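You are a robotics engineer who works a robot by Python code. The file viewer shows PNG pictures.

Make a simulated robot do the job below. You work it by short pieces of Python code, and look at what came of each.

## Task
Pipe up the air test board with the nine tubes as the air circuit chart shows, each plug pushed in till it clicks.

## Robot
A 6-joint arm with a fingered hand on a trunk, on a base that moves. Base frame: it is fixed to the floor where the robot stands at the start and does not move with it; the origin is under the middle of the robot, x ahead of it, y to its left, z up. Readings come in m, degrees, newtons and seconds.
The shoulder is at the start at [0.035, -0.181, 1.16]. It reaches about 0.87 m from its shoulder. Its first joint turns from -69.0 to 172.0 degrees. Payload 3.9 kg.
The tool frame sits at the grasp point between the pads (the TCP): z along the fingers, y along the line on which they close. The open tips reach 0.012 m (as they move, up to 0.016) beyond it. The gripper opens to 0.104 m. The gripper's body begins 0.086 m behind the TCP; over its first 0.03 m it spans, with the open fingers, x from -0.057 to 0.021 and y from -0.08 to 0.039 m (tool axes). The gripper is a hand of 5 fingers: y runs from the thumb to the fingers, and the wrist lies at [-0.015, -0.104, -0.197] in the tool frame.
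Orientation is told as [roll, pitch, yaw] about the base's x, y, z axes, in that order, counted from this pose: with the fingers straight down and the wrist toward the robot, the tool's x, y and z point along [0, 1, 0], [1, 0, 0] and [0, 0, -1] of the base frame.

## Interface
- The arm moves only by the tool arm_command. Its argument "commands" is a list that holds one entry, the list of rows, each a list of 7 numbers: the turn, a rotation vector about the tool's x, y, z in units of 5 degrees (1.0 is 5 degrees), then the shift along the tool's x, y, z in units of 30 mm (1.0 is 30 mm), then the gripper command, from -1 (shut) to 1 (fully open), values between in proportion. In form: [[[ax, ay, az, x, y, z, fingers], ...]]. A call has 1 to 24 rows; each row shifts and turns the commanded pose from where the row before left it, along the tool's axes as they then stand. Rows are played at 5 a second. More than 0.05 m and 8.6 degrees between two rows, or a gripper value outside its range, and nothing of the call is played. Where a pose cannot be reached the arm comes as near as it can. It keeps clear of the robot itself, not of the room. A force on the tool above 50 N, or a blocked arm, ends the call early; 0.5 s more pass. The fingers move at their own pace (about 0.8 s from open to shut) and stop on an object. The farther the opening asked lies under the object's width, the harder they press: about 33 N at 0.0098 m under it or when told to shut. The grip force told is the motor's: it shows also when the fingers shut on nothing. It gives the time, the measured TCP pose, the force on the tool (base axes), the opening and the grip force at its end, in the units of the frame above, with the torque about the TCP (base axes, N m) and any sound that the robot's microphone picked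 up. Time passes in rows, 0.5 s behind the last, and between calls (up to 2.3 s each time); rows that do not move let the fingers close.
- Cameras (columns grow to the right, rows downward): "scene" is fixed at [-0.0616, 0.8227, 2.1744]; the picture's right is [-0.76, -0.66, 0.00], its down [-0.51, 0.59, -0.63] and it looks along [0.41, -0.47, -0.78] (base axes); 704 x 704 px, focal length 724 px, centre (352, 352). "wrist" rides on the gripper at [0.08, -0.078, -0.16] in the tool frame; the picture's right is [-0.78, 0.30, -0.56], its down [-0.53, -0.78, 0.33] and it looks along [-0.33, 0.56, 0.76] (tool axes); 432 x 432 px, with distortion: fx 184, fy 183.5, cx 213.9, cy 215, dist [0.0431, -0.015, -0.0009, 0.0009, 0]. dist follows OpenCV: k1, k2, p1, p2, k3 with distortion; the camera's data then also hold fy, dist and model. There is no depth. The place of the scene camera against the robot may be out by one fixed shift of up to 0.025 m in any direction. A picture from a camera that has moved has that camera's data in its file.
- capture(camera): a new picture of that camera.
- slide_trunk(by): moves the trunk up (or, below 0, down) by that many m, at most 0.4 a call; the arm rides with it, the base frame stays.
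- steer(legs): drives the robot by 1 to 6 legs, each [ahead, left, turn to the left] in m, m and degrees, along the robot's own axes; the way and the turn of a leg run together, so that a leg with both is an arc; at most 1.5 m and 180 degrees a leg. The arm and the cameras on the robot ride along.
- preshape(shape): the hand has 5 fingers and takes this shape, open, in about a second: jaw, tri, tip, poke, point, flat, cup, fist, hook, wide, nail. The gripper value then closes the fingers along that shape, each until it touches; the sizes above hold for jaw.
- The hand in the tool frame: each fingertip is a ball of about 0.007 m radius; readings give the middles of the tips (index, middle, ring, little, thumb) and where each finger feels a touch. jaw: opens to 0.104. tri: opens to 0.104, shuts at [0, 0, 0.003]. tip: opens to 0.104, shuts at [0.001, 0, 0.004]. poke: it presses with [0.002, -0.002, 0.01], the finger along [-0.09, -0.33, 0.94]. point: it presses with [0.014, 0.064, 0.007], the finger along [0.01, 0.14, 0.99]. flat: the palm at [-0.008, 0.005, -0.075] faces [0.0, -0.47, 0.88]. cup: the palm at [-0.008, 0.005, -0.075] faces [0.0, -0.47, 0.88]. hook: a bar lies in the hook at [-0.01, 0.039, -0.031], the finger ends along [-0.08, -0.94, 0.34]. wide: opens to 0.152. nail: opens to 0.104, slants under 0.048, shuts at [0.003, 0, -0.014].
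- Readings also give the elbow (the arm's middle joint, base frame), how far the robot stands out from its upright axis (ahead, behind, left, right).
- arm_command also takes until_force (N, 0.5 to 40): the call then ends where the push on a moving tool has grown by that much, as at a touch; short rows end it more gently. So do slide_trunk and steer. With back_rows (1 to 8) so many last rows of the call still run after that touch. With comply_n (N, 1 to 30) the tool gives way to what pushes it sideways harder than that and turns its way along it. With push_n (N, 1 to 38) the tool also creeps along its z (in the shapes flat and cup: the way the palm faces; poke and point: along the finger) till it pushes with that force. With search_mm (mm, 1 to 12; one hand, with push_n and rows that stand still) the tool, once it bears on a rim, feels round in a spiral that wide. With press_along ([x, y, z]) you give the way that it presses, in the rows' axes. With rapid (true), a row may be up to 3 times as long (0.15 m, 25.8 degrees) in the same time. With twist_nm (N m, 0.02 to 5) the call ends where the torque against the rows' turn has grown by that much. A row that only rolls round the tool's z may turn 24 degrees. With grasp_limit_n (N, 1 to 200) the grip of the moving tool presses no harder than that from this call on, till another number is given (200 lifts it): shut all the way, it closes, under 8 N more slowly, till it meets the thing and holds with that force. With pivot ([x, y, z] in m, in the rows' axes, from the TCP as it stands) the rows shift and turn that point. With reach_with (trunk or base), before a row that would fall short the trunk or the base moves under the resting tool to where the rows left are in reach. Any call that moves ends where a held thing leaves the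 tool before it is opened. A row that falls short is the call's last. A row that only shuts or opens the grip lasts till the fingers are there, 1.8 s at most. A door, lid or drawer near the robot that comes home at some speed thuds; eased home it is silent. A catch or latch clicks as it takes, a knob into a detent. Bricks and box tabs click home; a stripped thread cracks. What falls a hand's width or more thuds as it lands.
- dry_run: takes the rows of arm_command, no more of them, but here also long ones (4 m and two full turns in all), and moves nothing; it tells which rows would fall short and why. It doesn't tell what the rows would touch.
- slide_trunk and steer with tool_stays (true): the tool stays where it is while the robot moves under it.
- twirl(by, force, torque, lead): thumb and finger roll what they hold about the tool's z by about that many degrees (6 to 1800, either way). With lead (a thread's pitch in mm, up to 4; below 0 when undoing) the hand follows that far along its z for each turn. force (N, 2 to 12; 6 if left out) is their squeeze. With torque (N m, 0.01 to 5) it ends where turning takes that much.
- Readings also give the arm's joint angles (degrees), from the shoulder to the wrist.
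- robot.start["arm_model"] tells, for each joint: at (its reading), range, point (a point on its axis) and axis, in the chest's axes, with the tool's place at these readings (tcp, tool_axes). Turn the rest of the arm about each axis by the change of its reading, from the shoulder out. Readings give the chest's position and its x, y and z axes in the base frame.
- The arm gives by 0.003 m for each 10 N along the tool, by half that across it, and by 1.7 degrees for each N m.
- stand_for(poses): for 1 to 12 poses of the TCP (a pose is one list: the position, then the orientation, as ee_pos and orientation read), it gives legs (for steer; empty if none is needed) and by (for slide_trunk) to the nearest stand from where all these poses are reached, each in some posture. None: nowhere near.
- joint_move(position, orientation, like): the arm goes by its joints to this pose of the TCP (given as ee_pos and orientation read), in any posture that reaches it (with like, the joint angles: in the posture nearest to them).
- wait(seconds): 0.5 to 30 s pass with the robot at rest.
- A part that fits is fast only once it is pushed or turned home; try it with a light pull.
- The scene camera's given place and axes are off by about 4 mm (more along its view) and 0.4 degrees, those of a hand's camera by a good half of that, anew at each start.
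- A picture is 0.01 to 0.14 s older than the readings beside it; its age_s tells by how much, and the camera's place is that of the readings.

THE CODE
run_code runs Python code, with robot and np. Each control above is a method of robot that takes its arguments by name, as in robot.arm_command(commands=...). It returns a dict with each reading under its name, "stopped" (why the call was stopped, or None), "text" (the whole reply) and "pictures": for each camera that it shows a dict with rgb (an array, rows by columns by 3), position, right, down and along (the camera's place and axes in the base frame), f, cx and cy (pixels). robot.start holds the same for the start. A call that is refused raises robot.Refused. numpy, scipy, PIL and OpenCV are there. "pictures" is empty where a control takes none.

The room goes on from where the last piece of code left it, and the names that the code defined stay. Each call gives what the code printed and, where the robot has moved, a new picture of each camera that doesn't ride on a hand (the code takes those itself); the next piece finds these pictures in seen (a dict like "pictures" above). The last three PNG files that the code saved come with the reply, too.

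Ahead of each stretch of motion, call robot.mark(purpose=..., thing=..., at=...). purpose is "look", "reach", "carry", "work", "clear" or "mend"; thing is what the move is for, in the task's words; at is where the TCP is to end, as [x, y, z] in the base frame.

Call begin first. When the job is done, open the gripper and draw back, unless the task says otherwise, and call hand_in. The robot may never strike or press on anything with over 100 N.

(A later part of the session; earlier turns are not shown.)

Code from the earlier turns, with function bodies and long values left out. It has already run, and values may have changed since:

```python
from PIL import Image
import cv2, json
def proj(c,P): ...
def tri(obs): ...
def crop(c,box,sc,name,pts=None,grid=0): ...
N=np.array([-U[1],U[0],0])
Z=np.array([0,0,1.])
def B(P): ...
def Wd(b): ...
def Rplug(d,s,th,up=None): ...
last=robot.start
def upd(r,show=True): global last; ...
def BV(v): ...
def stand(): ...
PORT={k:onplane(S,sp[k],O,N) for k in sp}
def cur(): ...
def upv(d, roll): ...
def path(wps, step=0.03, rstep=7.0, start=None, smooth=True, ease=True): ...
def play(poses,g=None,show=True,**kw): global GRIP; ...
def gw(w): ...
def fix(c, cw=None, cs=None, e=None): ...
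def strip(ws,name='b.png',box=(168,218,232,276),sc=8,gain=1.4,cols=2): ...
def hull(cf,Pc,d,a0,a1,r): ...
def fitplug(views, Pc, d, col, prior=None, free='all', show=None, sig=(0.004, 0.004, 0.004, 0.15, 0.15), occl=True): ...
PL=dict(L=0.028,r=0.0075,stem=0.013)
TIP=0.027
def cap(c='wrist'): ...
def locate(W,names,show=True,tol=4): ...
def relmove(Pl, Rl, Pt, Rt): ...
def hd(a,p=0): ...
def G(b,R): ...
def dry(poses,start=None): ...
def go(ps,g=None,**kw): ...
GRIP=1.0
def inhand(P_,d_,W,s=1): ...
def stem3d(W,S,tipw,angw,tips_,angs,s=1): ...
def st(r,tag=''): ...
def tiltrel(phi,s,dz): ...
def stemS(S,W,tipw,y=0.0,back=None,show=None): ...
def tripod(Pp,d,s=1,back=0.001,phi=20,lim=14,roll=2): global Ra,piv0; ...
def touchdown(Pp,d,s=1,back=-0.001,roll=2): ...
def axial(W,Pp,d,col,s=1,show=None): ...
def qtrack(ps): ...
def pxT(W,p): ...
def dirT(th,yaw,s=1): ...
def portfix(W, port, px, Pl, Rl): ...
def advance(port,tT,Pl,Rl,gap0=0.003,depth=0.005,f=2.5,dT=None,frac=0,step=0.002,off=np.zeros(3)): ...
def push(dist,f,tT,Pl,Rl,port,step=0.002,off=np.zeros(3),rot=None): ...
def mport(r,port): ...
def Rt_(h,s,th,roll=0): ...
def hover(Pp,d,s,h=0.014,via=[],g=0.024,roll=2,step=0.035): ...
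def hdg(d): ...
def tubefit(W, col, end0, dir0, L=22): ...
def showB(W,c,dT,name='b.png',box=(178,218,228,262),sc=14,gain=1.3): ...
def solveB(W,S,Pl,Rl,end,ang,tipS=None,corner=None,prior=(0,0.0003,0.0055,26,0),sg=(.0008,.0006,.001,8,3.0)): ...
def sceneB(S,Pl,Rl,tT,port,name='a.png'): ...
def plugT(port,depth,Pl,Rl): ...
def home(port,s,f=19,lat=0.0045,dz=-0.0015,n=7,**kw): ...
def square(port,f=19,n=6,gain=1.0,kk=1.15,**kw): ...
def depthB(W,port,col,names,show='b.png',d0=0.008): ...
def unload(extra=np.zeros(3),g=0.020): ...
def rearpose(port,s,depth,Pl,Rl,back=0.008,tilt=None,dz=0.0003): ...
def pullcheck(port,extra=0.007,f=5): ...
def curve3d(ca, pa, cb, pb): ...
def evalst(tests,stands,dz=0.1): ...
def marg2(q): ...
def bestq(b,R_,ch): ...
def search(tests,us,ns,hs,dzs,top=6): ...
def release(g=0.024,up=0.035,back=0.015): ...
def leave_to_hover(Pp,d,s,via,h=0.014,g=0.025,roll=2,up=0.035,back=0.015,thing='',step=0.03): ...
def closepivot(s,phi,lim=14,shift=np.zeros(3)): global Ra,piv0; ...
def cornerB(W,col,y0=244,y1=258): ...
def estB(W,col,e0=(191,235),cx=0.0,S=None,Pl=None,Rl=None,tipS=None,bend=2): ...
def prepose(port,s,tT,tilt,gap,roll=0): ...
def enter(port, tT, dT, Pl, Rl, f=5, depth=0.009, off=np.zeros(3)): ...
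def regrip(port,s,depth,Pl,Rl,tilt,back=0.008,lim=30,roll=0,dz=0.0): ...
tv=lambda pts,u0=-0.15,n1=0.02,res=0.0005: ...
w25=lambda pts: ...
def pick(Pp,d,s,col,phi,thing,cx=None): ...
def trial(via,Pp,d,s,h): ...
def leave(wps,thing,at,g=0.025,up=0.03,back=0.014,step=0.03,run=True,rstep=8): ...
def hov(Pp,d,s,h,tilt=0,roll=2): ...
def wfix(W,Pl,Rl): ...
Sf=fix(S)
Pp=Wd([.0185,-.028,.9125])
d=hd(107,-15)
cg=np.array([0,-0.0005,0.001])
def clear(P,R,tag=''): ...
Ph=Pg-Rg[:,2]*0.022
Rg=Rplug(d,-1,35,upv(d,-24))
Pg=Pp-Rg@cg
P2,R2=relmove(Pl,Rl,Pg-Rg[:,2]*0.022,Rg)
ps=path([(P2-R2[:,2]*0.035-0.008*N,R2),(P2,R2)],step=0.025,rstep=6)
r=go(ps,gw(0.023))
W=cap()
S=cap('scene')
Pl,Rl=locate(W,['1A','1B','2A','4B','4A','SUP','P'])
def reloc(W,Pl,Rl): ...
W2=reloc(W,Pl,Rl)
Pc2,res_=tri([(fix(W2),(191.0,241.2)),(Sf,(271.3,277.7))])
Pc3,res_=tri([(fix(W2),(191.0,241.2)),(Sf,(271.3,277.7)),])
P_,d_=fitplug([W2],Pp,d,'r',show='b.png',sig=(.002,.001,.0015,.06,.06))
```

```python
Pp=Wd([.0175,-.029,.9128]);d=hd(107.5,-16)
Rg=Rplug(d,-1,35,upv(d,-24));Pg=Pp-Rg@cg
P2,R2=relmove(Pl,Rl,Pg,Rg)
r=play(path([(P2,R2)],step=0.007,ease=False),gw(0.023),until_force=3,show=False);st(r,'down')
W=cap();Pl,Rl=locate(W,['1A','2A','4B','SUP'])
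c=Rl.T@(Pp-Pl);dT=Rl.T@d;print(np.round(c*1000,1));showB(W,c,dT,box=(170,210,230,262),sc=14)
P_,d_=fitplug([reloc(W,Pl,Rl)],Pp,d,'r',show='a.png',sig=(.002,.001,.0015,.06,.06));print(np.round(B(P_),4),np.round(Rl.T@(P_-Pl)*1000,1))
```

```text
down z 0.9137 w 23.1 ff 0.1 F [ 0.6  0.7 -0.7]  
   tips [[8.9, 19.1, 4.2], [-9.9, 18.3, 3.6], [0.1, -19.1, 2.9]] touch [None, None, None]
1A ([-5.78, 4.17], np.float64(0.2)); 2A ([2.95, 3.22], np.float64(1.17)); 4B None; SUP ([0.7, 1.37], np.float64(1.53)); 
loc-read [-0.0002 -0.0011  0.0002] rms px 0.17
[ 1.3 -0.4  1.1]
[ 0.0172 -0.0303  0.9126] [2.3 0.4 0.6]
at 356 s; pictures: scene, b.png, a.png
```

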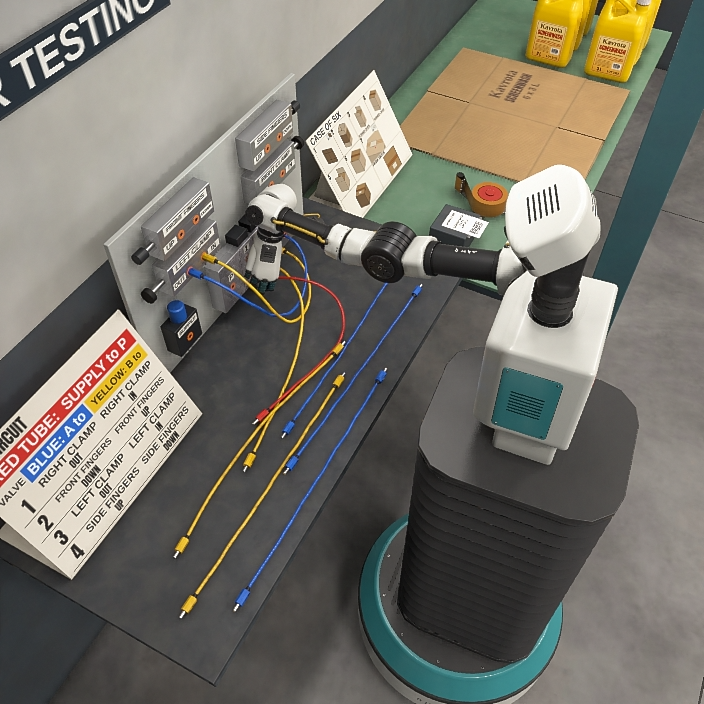

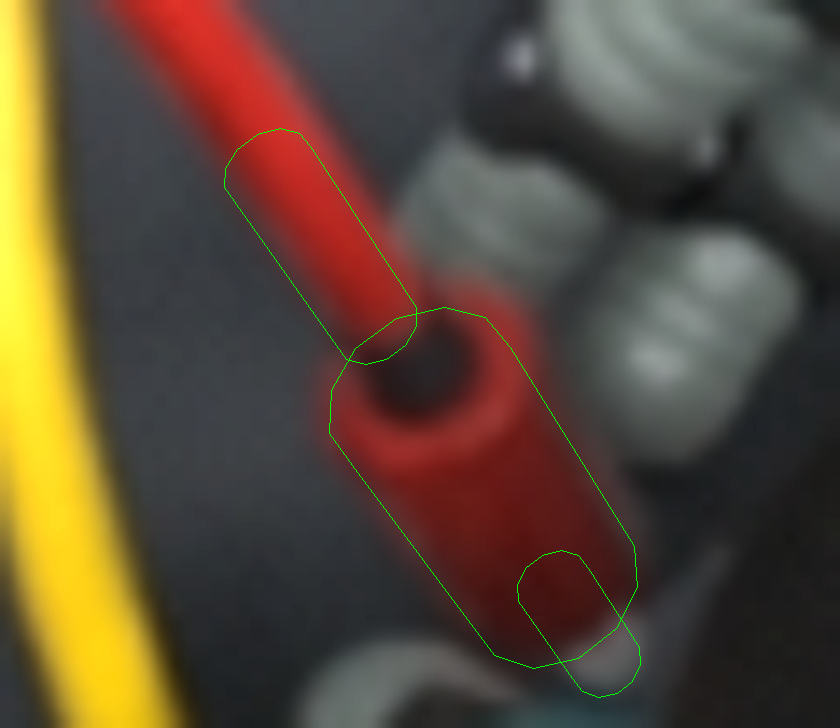

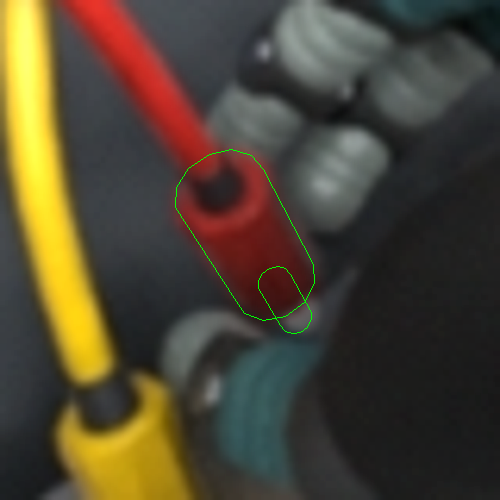

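```python
P,R=cur();P2=P+R@np.array([0.0018,0.0005,0])
r=play([(P2,R)]*2,[GRIP,-1],grasp_limit_n=6,show=False);st(r,'close');Wa=cap()
r=play([(P2-0.002*N,R),(P2-0.005*N+0.001*Z,R)],-1,grasp_limit_n=13,show=False);st(r,'firm');W=cap()
strip([Wa,W],'b.png',cols=2,sc=10,gain=1.8,box=(175,212,232,268))
```

```text
close z 0.9131 w 6.5 ff 5.5 F [ 0.8  0.3 -0.1]  
   tips [[7.8, 4.6, 2.8], [-8.5, 8.6, 2.8], [-0.9, -9.0, 2.0]] touch [None, None, None]
firm z 0.9136 w 0.1 ff 12.9 F [-0.3  0.2  0.4]  
   tips [[8.0, 2.0, 3.4], [-9.2, 2.7, 2.9], [0.1, -4.8, 1.5]] touch [[0.2, 4.3, -18.6], None, [0.9, -2.6, -19.9]]
at 358 s; pictures: scene, b.png
```

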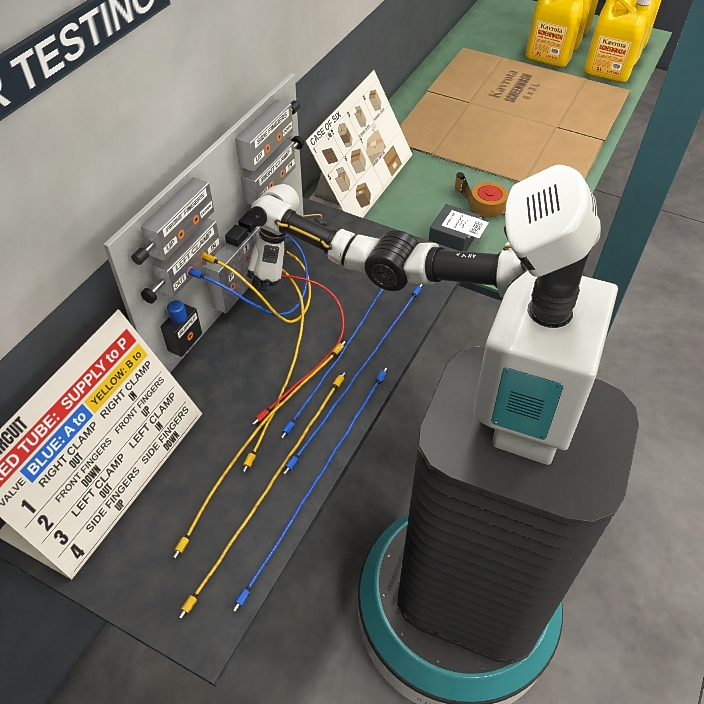

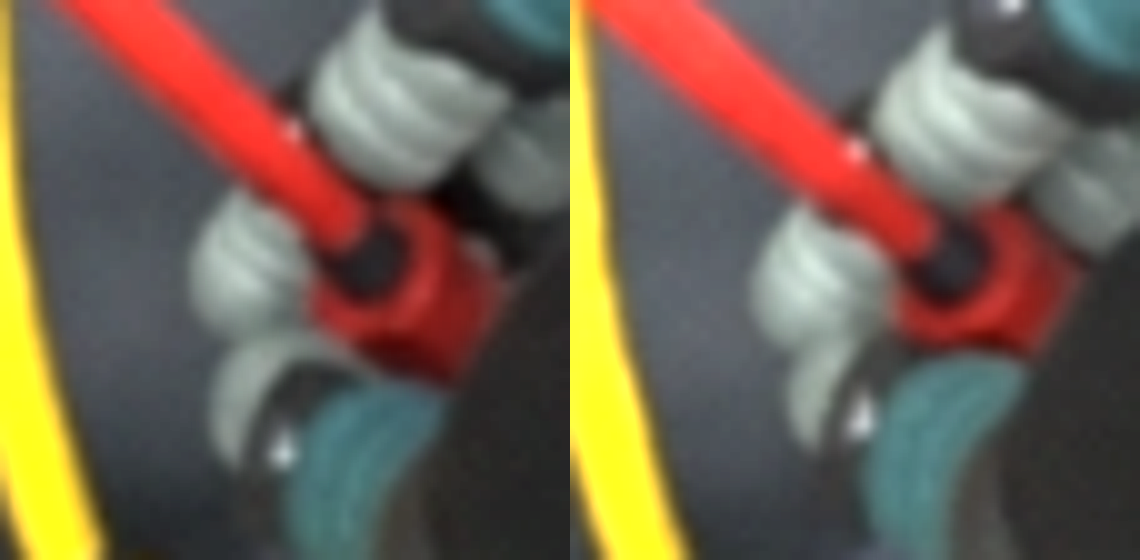

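```python
P,R=cur();Rg=Rplug(d,-1,30,upv(d,-24));Pg=Pp-0.003*N-Rg@np.array([0,-0.0005,0.004]);clear(Pg,Rg);print('body front',np.round(B(Pg+Rg@np.array([-.058,-.06,-.10])),3),np.round(B(Pg+Rg@np.array([-.058,0.0,-.06])),3))
Pl,Rl=locate(cap(),['2A','SUP'],show=False)
P2,R2=relmove(Pl,Rl,Pg,Rg)
r=play([(P,R),(P,R),(P2,R2)],[gw(0.016),gw(0.023),gw(0.023)],show=False);st(r,'open')
W=cap();S=cap('scene');Pl,Rl=locate(W,['2A','4B','SUP'])
P_,d_=fitplug([reloc(W,Pl,Rl)],Pp,d,'r',show='a.png',sig=(.004,.003,.003,.1,.1));print(np.round(B(P_),4),np.round(Rl.T@(P_-Pl)*1000,1),hdg(d_),np.degrees(np.arcsin(d_[2])))
showB(W,Rl.T@(P_-Pl),Rl.T@d_,box=(170,210,230,262),sc=14,gain=1.8)
crop(fix(S),(245,255,305,300),16,'c.png',grid=5,pts=proj(fix(S),np.array([P_,P_-0.0185*d_,P_-0.04*d_])));
```

```text
{'knuckle': [-0.037, -0.014, 0.954], 'thumb': [0.033, -0.025, 0.921], 'thumb2': [0.038, -0.028, 0.945], 'thumbbase': [0.051, -0.032, 0.994], 'cam': [0.079, -0.129, 1.074], 'wrist': [0.045, -0.051, 1.137], 'mid': [-0.003, -0.032, 0.907], 'fingerside': [-0.066, -0.041, 1.001]}
body front [0.013 0.003 1.041] [-0.027 -0.006  0.982]

open z 0.9148 w 22.6 ff 0.0 F [ 0.3  0.4 -0.1]  
   tips [[7.6, 18.7, 4.0], [-9.4, 18.2, 4.0], [-0.1, -18.9, 3.3]] touch [None, None, None]
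2A ([4.25, 2.35], np.float64(1.16)); 4B None; SUP ([1.86, 0.63], np.float64(1.46)); 
loc-read [-0.0005  0.      0.0003] rms px 0.06
[ 0.0187 -0.0306  0.9142] [-0.9 -2.4  2.4] 111.59632458355746 -22.60275853462926
at 360 s; pictures: scene, a.png, b.png, c.png
```

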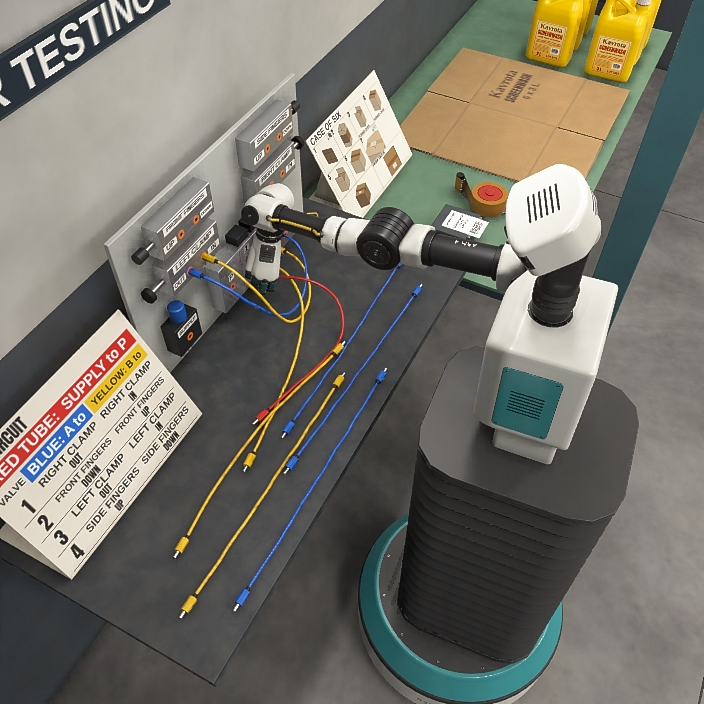

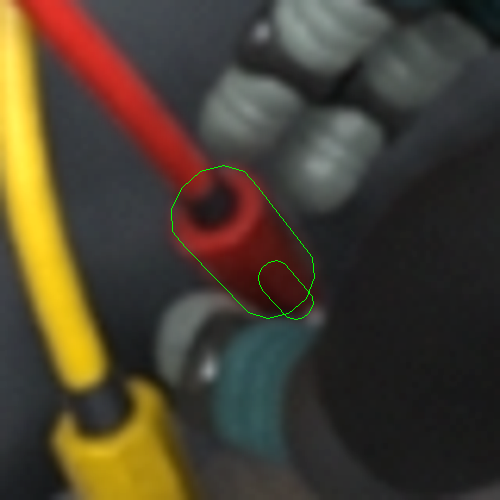

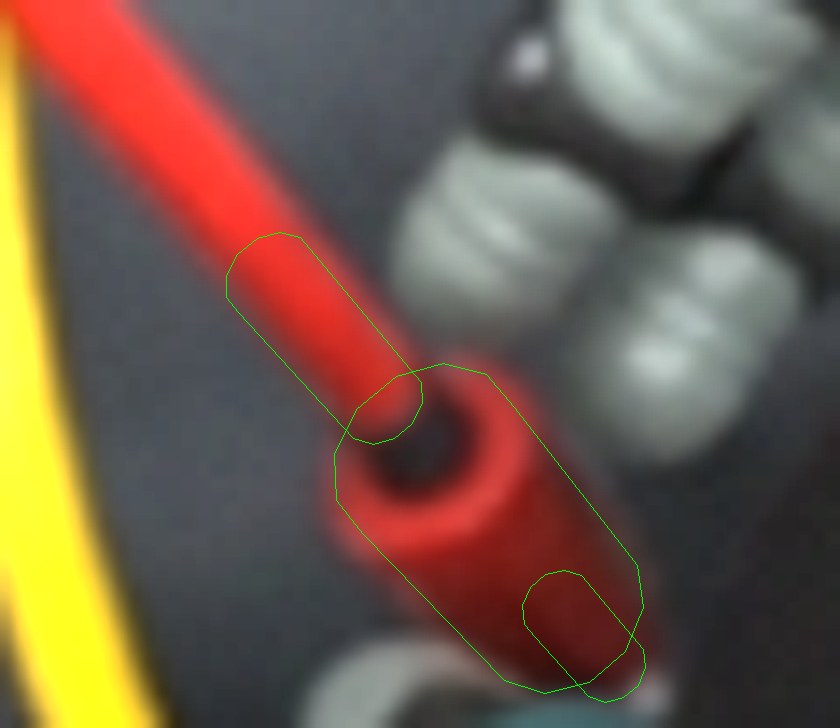

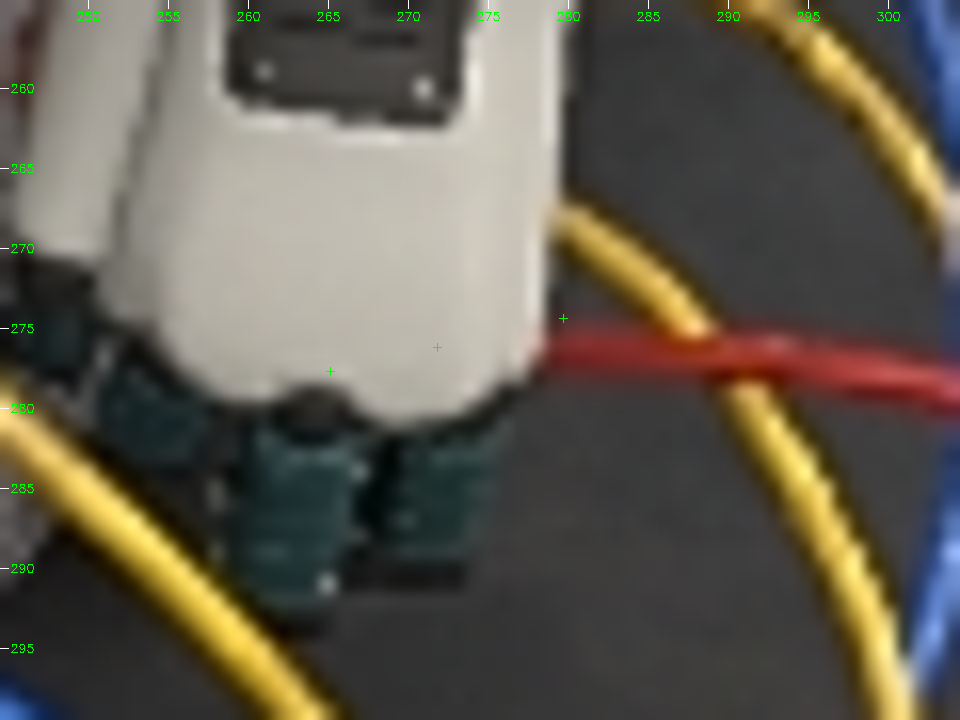

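```python
Pp=Wd([.018,-.0297,.9134]);c=Rl.T@(Pp-Pl);print(np.round(c*1000,1),np.round(Rl.T@d,2))
P,R=cur();P2=P+R@(c-np.array([0,-0.0005,0.0047]));print(np.round(BV(P2-P)*1000,1))
r=play([(P2,R)]*2,GRIP,show=False);Wz=cap();P3,R3=cur();print(np.round(BV(P3-P2)*1000,1))
r=play([(P2,R)]*1,[-1],grasp_limit_n=5,show=False);st(r,'close');Wa=cap()
strip([Wz,Wa],'b.png',cols=2,sc=10,gain=1.8,box=(175,212,232,268))
```

```text
[-1.8 -1.9  3.2] [-0.84 -0.    0.54]
[-0.   1.5  2.3]
[0.4 0.4 0. ]
close z 0.9184 w 11.8 ff 5.0 F [ 0.2  0.3 -0.1]  
   tips [[9.1, 12.5, 3.9], [-7.5, 12.6, 3.5], [0.0, -13.5, 3.7]] touch [[-1.7, -6.0, -1.7], [-0.2, -5.2, 1.6], [-0.1, 5.4, -1.2]]
at 363 s; pictures: scene, b.png
```

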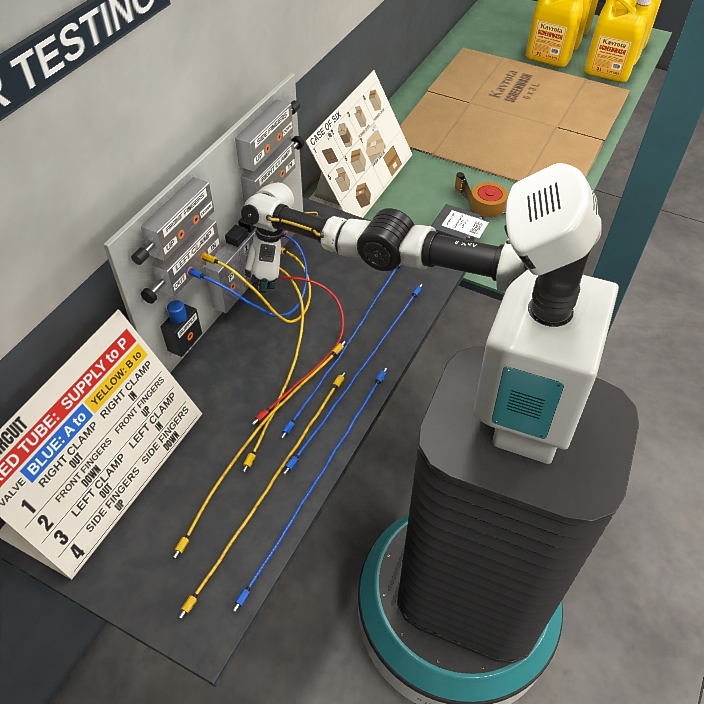

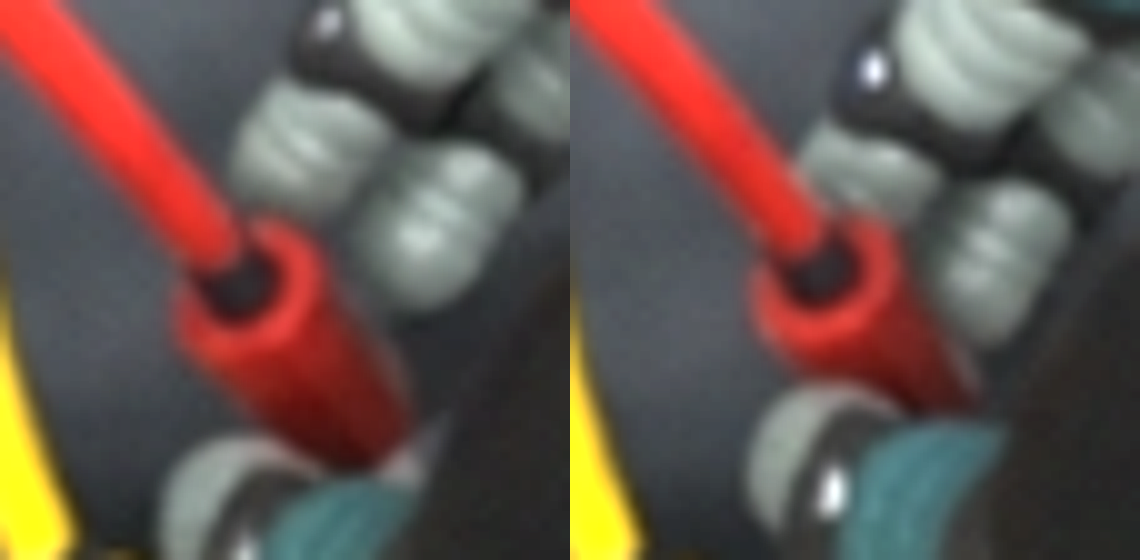

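```python
c=np.array([0,-0.0005,0.0042]);dT=dirT(32,0,-1);tT=c+TIP*dT
Pq,Rq=prepose('P',-1,tT,32,0.012,4)
P,R=cur()
ps=path([(P-0.014*N+0.004*Z,R),G((-.03,-.052,.945),Rt_(98,-1,27,12)),(Pq,Rq)],step=0.016,rstep=5);print(len(ps),[t[2] for t in qtrack(ps)])
robot.mark(purpose='carry',thing="red tube's plug to port P",at=Pq.tolist())
r=go(ps,-1,grasp_limit_n=11,show=False);st(r)
W=cap();S=cap('scene');Pl,Rl=locate(W,['1A','1B','2A','SUP'])
e=tubefit(W,'r',(197,237),(-1,-1.1),L=14);print(e)
print('tip-port',np.round(BV(Pl+Rl@tT-PORT['P'])*1000,1))
showB(W,c,dT,gain=1.6);sceneB(S,Pl,Rl,tT,'P');Image.fromarray(W['rgb']).resize((864,864),Image.BICUBIC).save('c.png')
```

```text
9 [7, 18, 17, 17, 18, 20, 23, 27, 26]
 z 0.9538 w 9.9 ff 10.9 F [-0.  -0.6  0.2]  
   tips [[8.5, 11.2, 4.1], [-8.5, 11.7, 4.4], [-0.2, -12.0, 2.7]] touch [[-1.8, -4.8, -1.8], [0.8, -4.3, 0.1], [-0.8, 5.3, -0.9]]
1A ([3.33, 1.06], np.float64(1.11)); 1B ([3.05, 1.03], np.float64(1.14)); 2A None; SUP ([0.85, 1.37], np.float64(1.43)); 
loc-read [-0.0004 -0.0024 -0.0008] rms px 0.15
(array([204.8356, 235.7596]), np.float64(58.55795132846087), array([-0.0361,  6.7757]))
tip-port [  1.  -13.6  -1.7]
pred tip px [237.7238 288.0854] port px [232.5252 285.8884]
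at 367 s; pictures: scene, b.png, a.png, c.png
```

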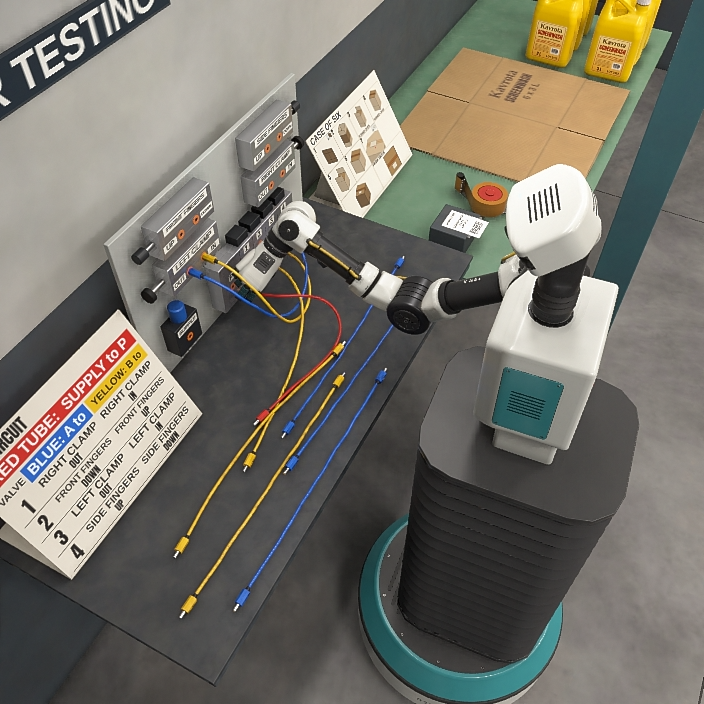

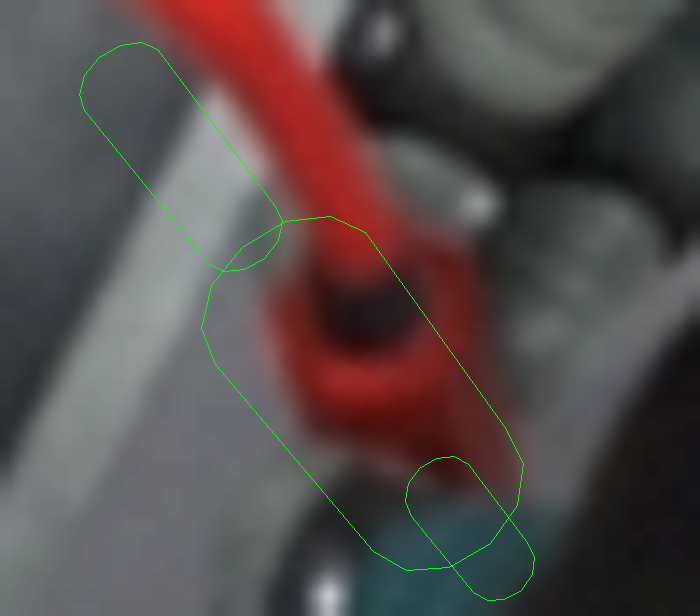

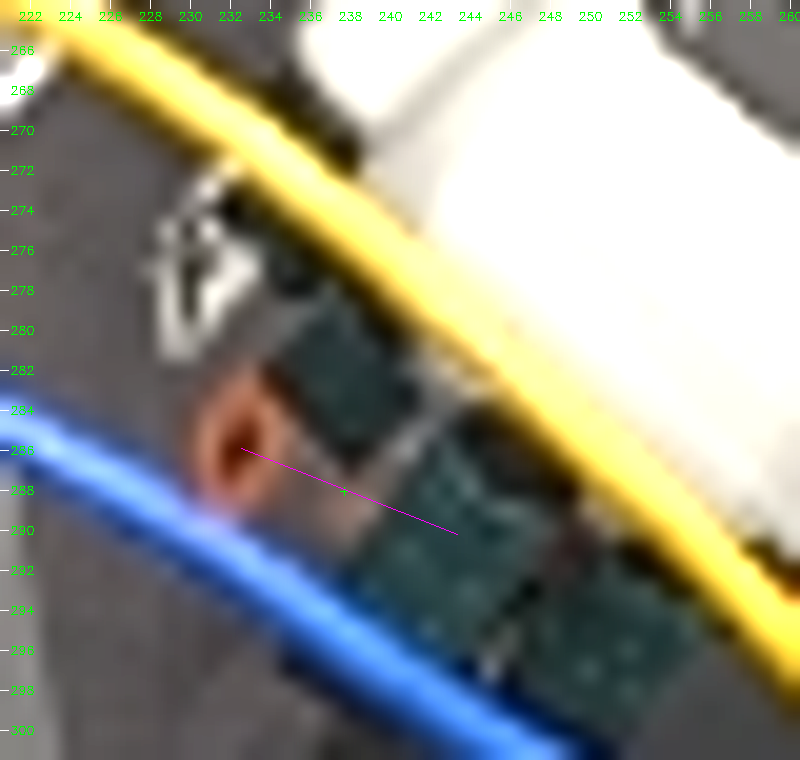

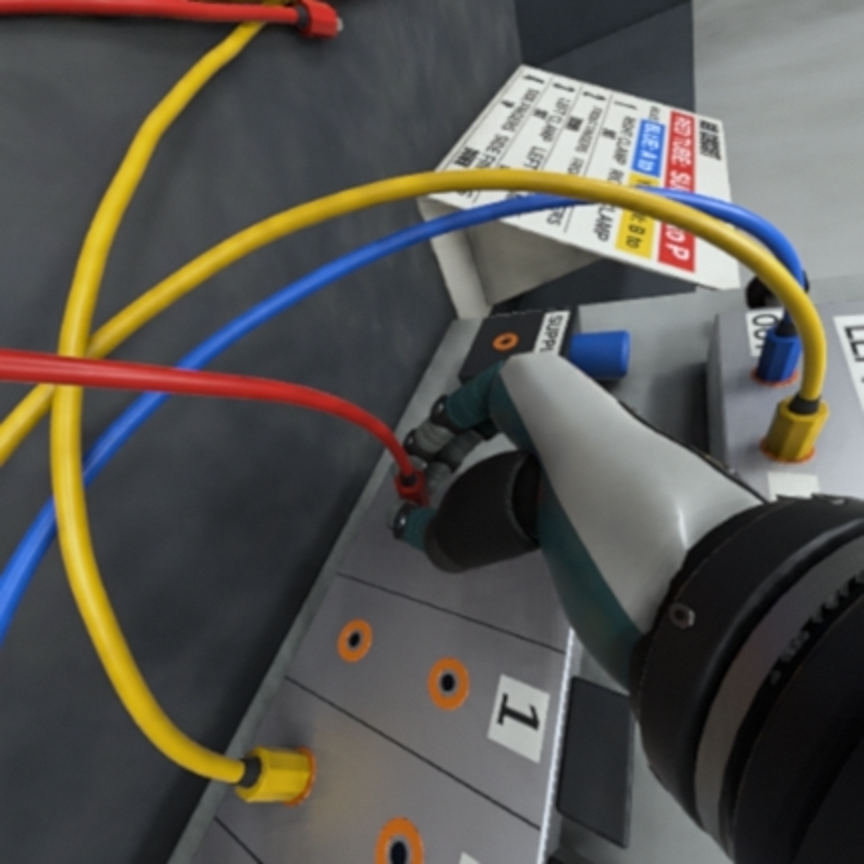

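```python
e=tubefit(W,'r',(203.5,237),(-0.45,-1),L=9);print(e)
ims=[]
for pr in [(0,-0.0003,0.003,45,0),(-0.002,-0.0003,0.002,45,0),(-0.001,-0.0003,0.0045,50,0)]:
    c,dT=solveB(W,None,None,None,e[0],e[1]+5,None,214.8,prior=pr,sg=(.0012,.0006,.001,10,2.0))
    ims.append(showB(W,c,dT,None,box=(185,220,225,262),sc=12,gain=2.0))
Image.fromarray(np.hstack(ims)).save('b.png')
print(np.round(np.array(last['fingertips'])*1000,1),last['touch'])
```

```text
(array([204.2779, 236.8695]), np.float64(64.9599071534172), array([-0.0556,  6.3433]))
c [-2.6 -0.4  2.4] theta 49.5 yaw 2.3 tip [-20.1   0.7  22.9] res [-0.7 -0.3  1.4  0.2]
c [-2.8 -0.5  2.2] theta 49.1 yaw 2.1 tip [-20.4   0.5  22.6] res [-0.5 -0.2  1.3  0.6]
c [-3.3 -0.1  3.6] theta 49.1 yaw 1.4 tip [-21.    0.5  24. ] res [-0.8 -0.1  1.5  0.1]
[[  8.5  11.2   4.1]
 [ -8.5  11.7   4.4]
 [-24.9  -4.  -65.3]
 [-36.6  -5.  -70.5]
 [ -0.2 -12.    2.7]] [[0.0067, 0.0064, 0.0023], [-0.0077, 0.0074, 0.0045], None, None, [-0.001, -0.0067, 0.0018]]
at 367 s; pictures: b.png
```

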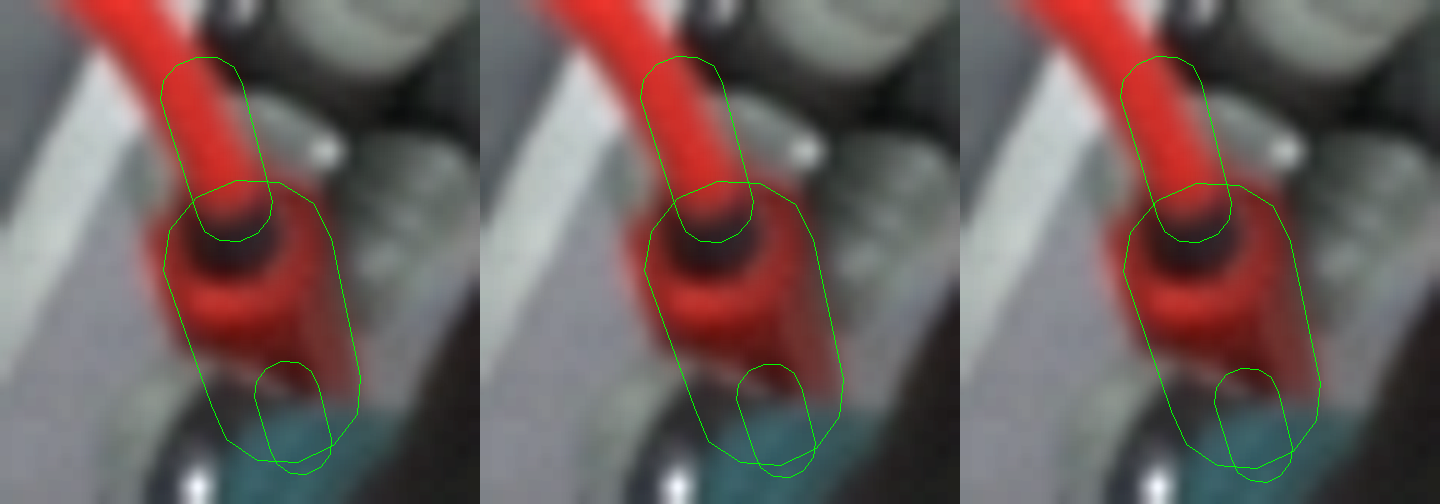

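```python
c=np.array([-0.0028,-0.0003,0.0027]);dT=dirT(49.3,1.5,-1);tT=c+TIP*dT
Pq,Rq=prepose('P',-1,tT,47,0.006,4);Pq,Rq=relmove(Pl,Rl,Pq,Rq)
ps=path([(Pq,Rq)],step=0.008,rstep=5.5,ease=False);print(len(ps),[t[2] for t in qtrack(ps)])
r=go(ps,-1,show=False);st(r)
W=cap();S=cap('scene');Pl,Rl=locate(W,['1A','1B','2A','SUP'])
e=tubefit(W,'r',(203.5,237),(-0.45,-1),L=9);print(e)
c,dT=solveB(W,None,None,None,e[0],e[1]+5,None,214.8,prior=(-0.002,-0.0003,0.003,47,0),sg=(.0012,.0006,.001,10,2.0));tT=c+TIP*dT
print('tip-port',np.round(BV(Pl+Rl@tT-PORT['P'])*1000,1))
showB(W,c,dT,gain=1.9);sceneB(S,Pl,Rl,tT,'P');Image.fromarray(W['rgb']).resize((864,864),Image.BICUBIC).save('c.png')
```

```text
3 [26, 27, 27]
 z 0.9535 w 9.9 ff 11.3 F [0.4 1.3 0. ]  
   tips [[9.4, 9.0, 3.1], [-8.0, 10.8, 3.5], [-0.2, -12.0, 2.7]] touch [[-3.7, -3.7, -2.2], [1.4, -3.5, 0.6], [-1.4, 5.6, 0.1]]
1A ([3.51, 0.06], np.float64(1.06)); 1B ([3.62, 0.31], np.float64(1.1)); 2A None; SUP ([0.98, 1.29], np.float64(1.43)); 
loc-read [-0.0002 -0.0019 -0.0021] rms px 0.21
(array([207.4264, 237.4402]), np.float64(82.67141113551233), array([0.0721, 5.5211]))
c [-3.6 -0.4  2.6] theta 55.6 yaw 0.8 tip [-18.8  -0.   24.8] res [-0.3 -0.2  0.5 -0.2]
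tip-port [ 0.4 -5.7 -2.9]
pred tip px [234.8109 287.4418] port px [232.5252 285.8884]
at 372 s; pictures: scene, b.png, a.png, c.png
```

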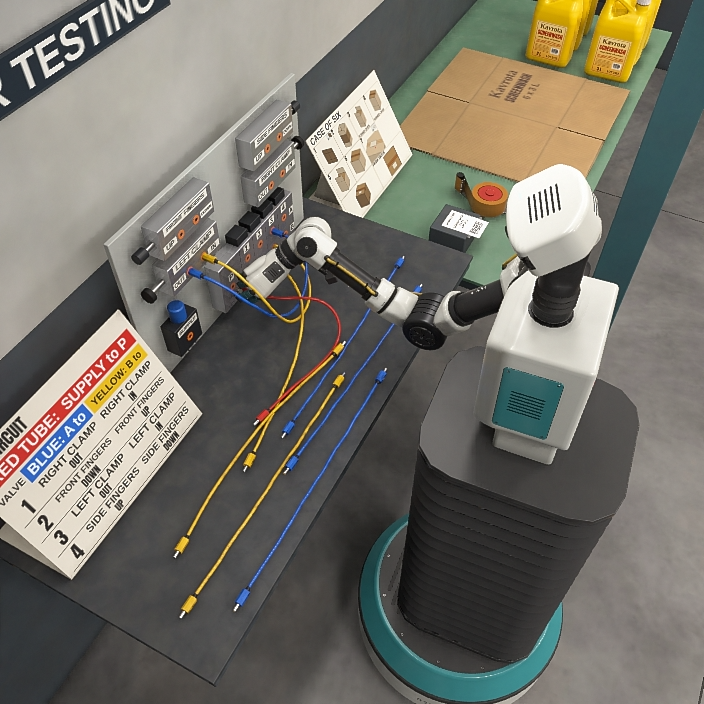

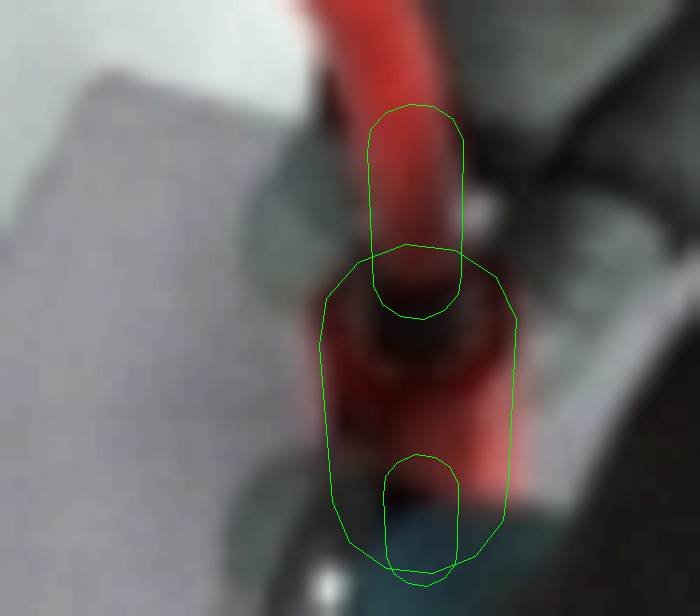

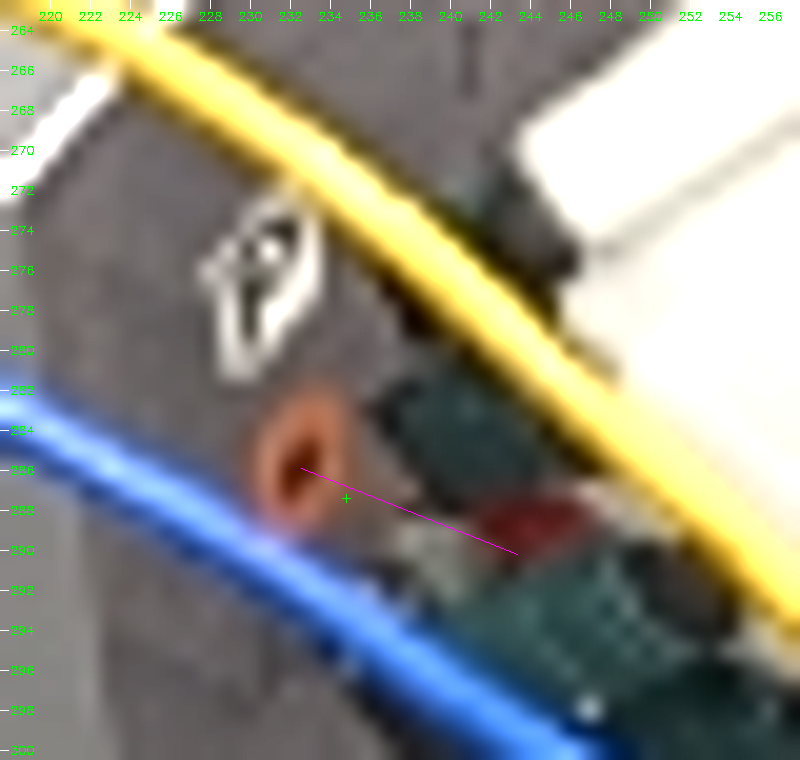

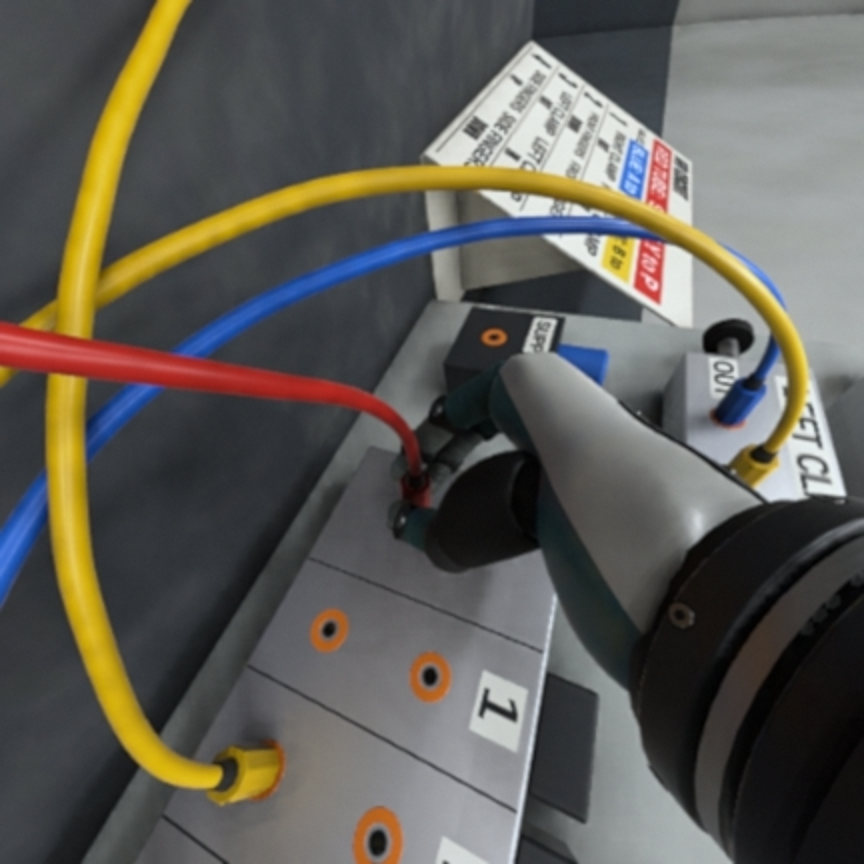

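```python
def sceneH(S,Pl,Rl,c,dT,port,name='a.png',gain=1.6,sc=24):
    Sf=fix(S);uv=proj(Sf,Pl+Rl@c)[0];box=(int(uv[0])-18,int(uv[1])-14,int(uv[0])+12,int(uv[1])+12)
    a=np.ascontiguousarray(np.clip(crop(Sf,box,sc,None,grid=2)*gain,0,255).astype(np.uint8));b=a.copy()
    T=lambda H:np.round(((H+.5-box[:2])*sc-.5)).astype(np.int32)
    P_=Pl+Rl@c;d_=Rl@dT
    for H in (hull(Sf,P_,d_,-PL['L']/2,PL['L']/2,0.0075),hull(Sf,P_,d_,PL['L']/2,TIP,0.003),hull(Sf,P_,d_,-0.04,-0.022,0.003)): cv2.polylines(a,[T(H)],True,(0,255,0),1)
    for t in np.array(last['fingertips'])[[0,1,4]]:
        p=Pl+Rl@t;q=T(proj(Sf,p))[0];cv2.circle(a,tuple(map(int,q)),int(0.007*Sf['f']/np.linalg.norm(p-Sf['position'])*sc),(0,255,255),1)
    q=T(proj(Sf,np.array([PORT[port],PORT[port]-0.03*N])));cv2.line(a,tuple(map(int,q[0])),tuple(map(int,q[1])),(255,0,255),1)
    Image.fromarray(np.hstack([a,b])).save(name)
Ss=[cap('scene') for _ in range(4)];S=dict(Ss[0]);S['rgb']=np.mean([s_['rgb'] for s_ in Ss],0).astype(np.uint8)
sceneH(S,Pl,Rl,c,dT,'P')
```

```text
at 376 s; pictures: a.png
```

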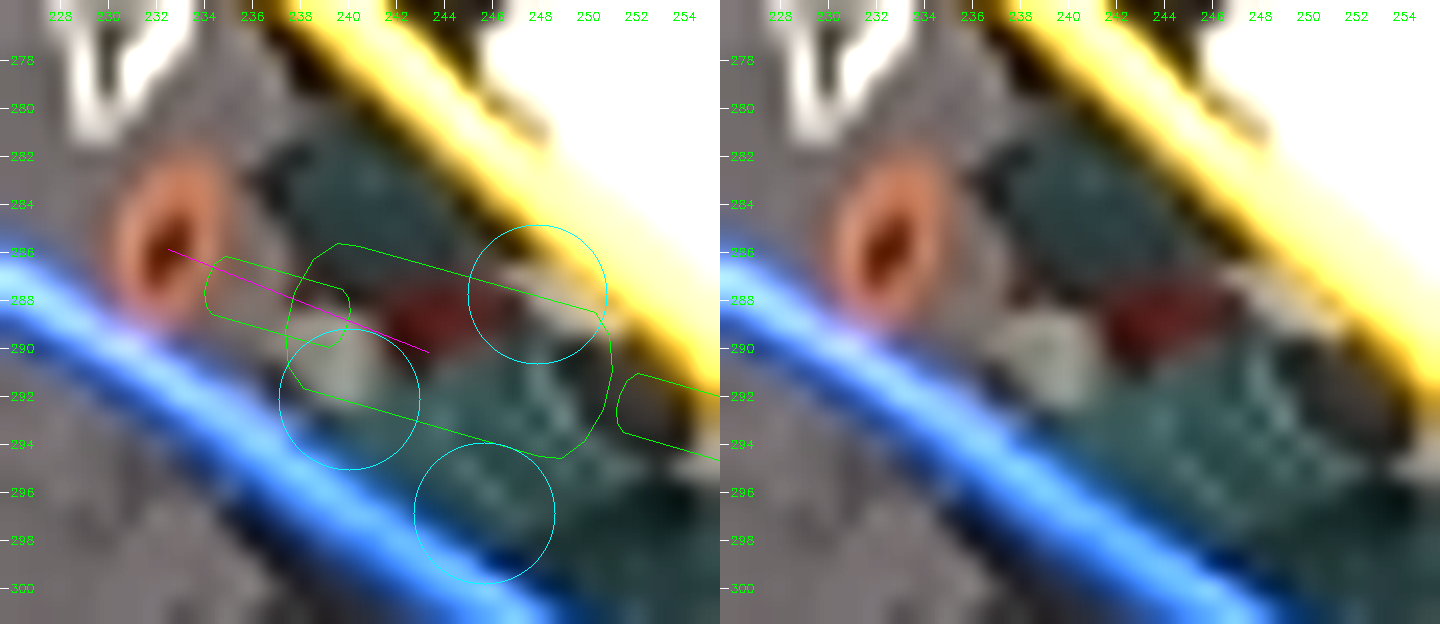

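```python
W=cap();Pl,Rl=locate(W,['1A','1B','SUP'],show=False)
e=tubefit(W,'r',(207.5,237.4),(-0.1,-1),L=9);print(e)
c,dT=solveB(W,None,None,None,e[0],e[1]+4,None,214.8,prior=(-0.003,-0.0003,0.003,55,0),sg=(.0012,.0006,.001,10,2.0));tT=c+TIP*dT
showB(W,c,dT,gain=1.9)
th=np.degrees(np.arctan2(dT[2],-dT[0]));print('theta',th,'tip-port',np.round(BV(Pl+Rl@tT-PORT['P'])*1000,1))
if 50<th<63:
    robot.mark(purpose='work',thing="red tube's plug into port P",at=(PORT['P']-0.02*N).tolist())
    R_=Rt_(90,-1,min(th-3,55),4);Pq,Rq=relmove(Pl,Rl,PORT['P']-0.004*N-R_@tT,R_)
    Pa,Ra_=cur();P0_=PORT['P']-R_@tT;dw=R_@dT;lev=(dw-N*(dw@N))*TIP
    wp=[P0_-0.004*N,P0_-0.002*N,P0_,P0_+0.0015*N]+[P0_+N*x+lev*min(1,(i+1)/2.5) for i,x in enumerate((0.0035,0.0055,0.0075,0.009))]
    ps=[relmove(Pl,Rl,p,R_) for p in wp];ps=path(ps[:1],step=0.006,rstep=5,ease=False)+ps[1:]
    r=play(ps,-1,until_force=5,show=False);st(r,'enter');mport(r,'P')
    W=cap();Pl,Rl=locate(W,['1A','1B','SUP']);print('tip-port',np.round(BV(Pl+Rl@tT-PORT['P'])*1000,1))
    showB(W,c,dT,'c.png',gain=1.9)
```

```text
(array([212.6668, 240.1129]), np.float64(117.52029703254364), array([-0.2597,  8.7268]))
c [-3.2 -0.9  4.1] theta 70.9 yaw 0.1 tip [-12.   -0.8  29.6] res [-2.3 -0.6  1.4  3.8]
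theta 70.90341383965067 tip-port [  1.9  -7.1 -11.2]
at 379 s; pictures: b.png
```

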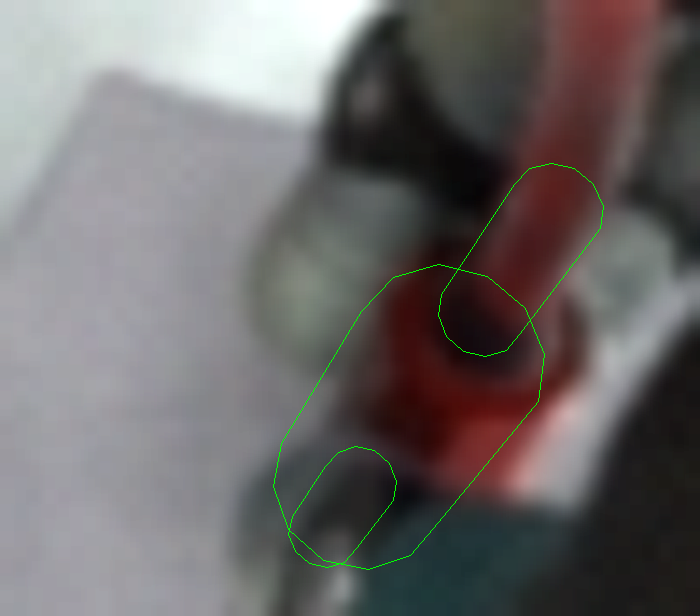

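```python
r=upd(robot.wait(seconds=1.0),False);st(r)
W=cap();Pl,Rl=locate(W,['1A','1B','SUP'],show=False)
showB(W,c,dT,gain=2.2,box=(185,205,245,265),sc=14)
Image.fromarray(W['rgb']).resize((864,864),Image.BICUBIC).save('c.png')
s_=stand()
tests={f't{t}r{ro}':((-.07,-.035,.955),Rt_(90,-1,t,ro)) for t in (60,70,80) for ro in (0,20,-20)}
evalst(tests,[tuple(s_)])
for t in (60,72): clear(Wd((-.07,-.03,.954)),Rt_(90,-1,t,4),t)
```

```text
z 0.9531 w 10.2 ff 10.4 F [0.6 0.2 0.1]  
   tips [[8.7, 6.3, 0.9], [-9.7, 11.0, 3.3], [0.5, -11.8, 2.2]] touch [[-6.5, -2.7, -0.2], [2.3, -4.2, 0.8], [-2.7, 4.7, 0.3]]

(np.float64(-0.1874483528692012), np.float64(-0.7189154427208316), np.float64(4.83226642191199)) {'t60r0': (28, [6, 89, -61]), 't60r20': (20, [-2, 88, -69]), 't60r-20': (35, [12, 85, -51]), 't70r0': (29, [6, 90, -52]), 't70r20': (22, [-1, 91, -61]), 't70r-20': (34, [12, 86, -43]), 't80r0': (30, [7, 90, -43]), 't80r20': (24, [2, 92, -52]), 't80r-20': (27, [12, 85, -35])}
60 {'knuckle': [-0.096, -0.041, 1.016], 'thumb': [-0.051, -0.027, 0.954], 'thumb2': [-0.039, -0.046, 0.965], 'thumbbase': [-0.012, -0.082, 0.988], 'cam': [0.007, -0.209, 0.97], 'wrist': [0.026, -0.193, 1.072], 'mid': [-0.089, -0.022, 0.958], 'fingerside': [-0.115, -0.092, 1.044]}
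72 {'knuckle': [-0.096, -0.054, 1.013], 'thumb': [-0.051, -0.027, 0.954], 'thumb2': [-0.038, -0.047, 0.962], 'thumbbase': [-0.011, -0.087, 0.977], 'cam': [0.01, -0.207, 0.933], 'wrist': [0.029, -0.213, 1.036], 'mid': [-0.089, -0.023, 0.96], 'fingerside': [-0.114, -0.11, 1.03]}
at 383 s; pictures: scene, b.png, c.png
```

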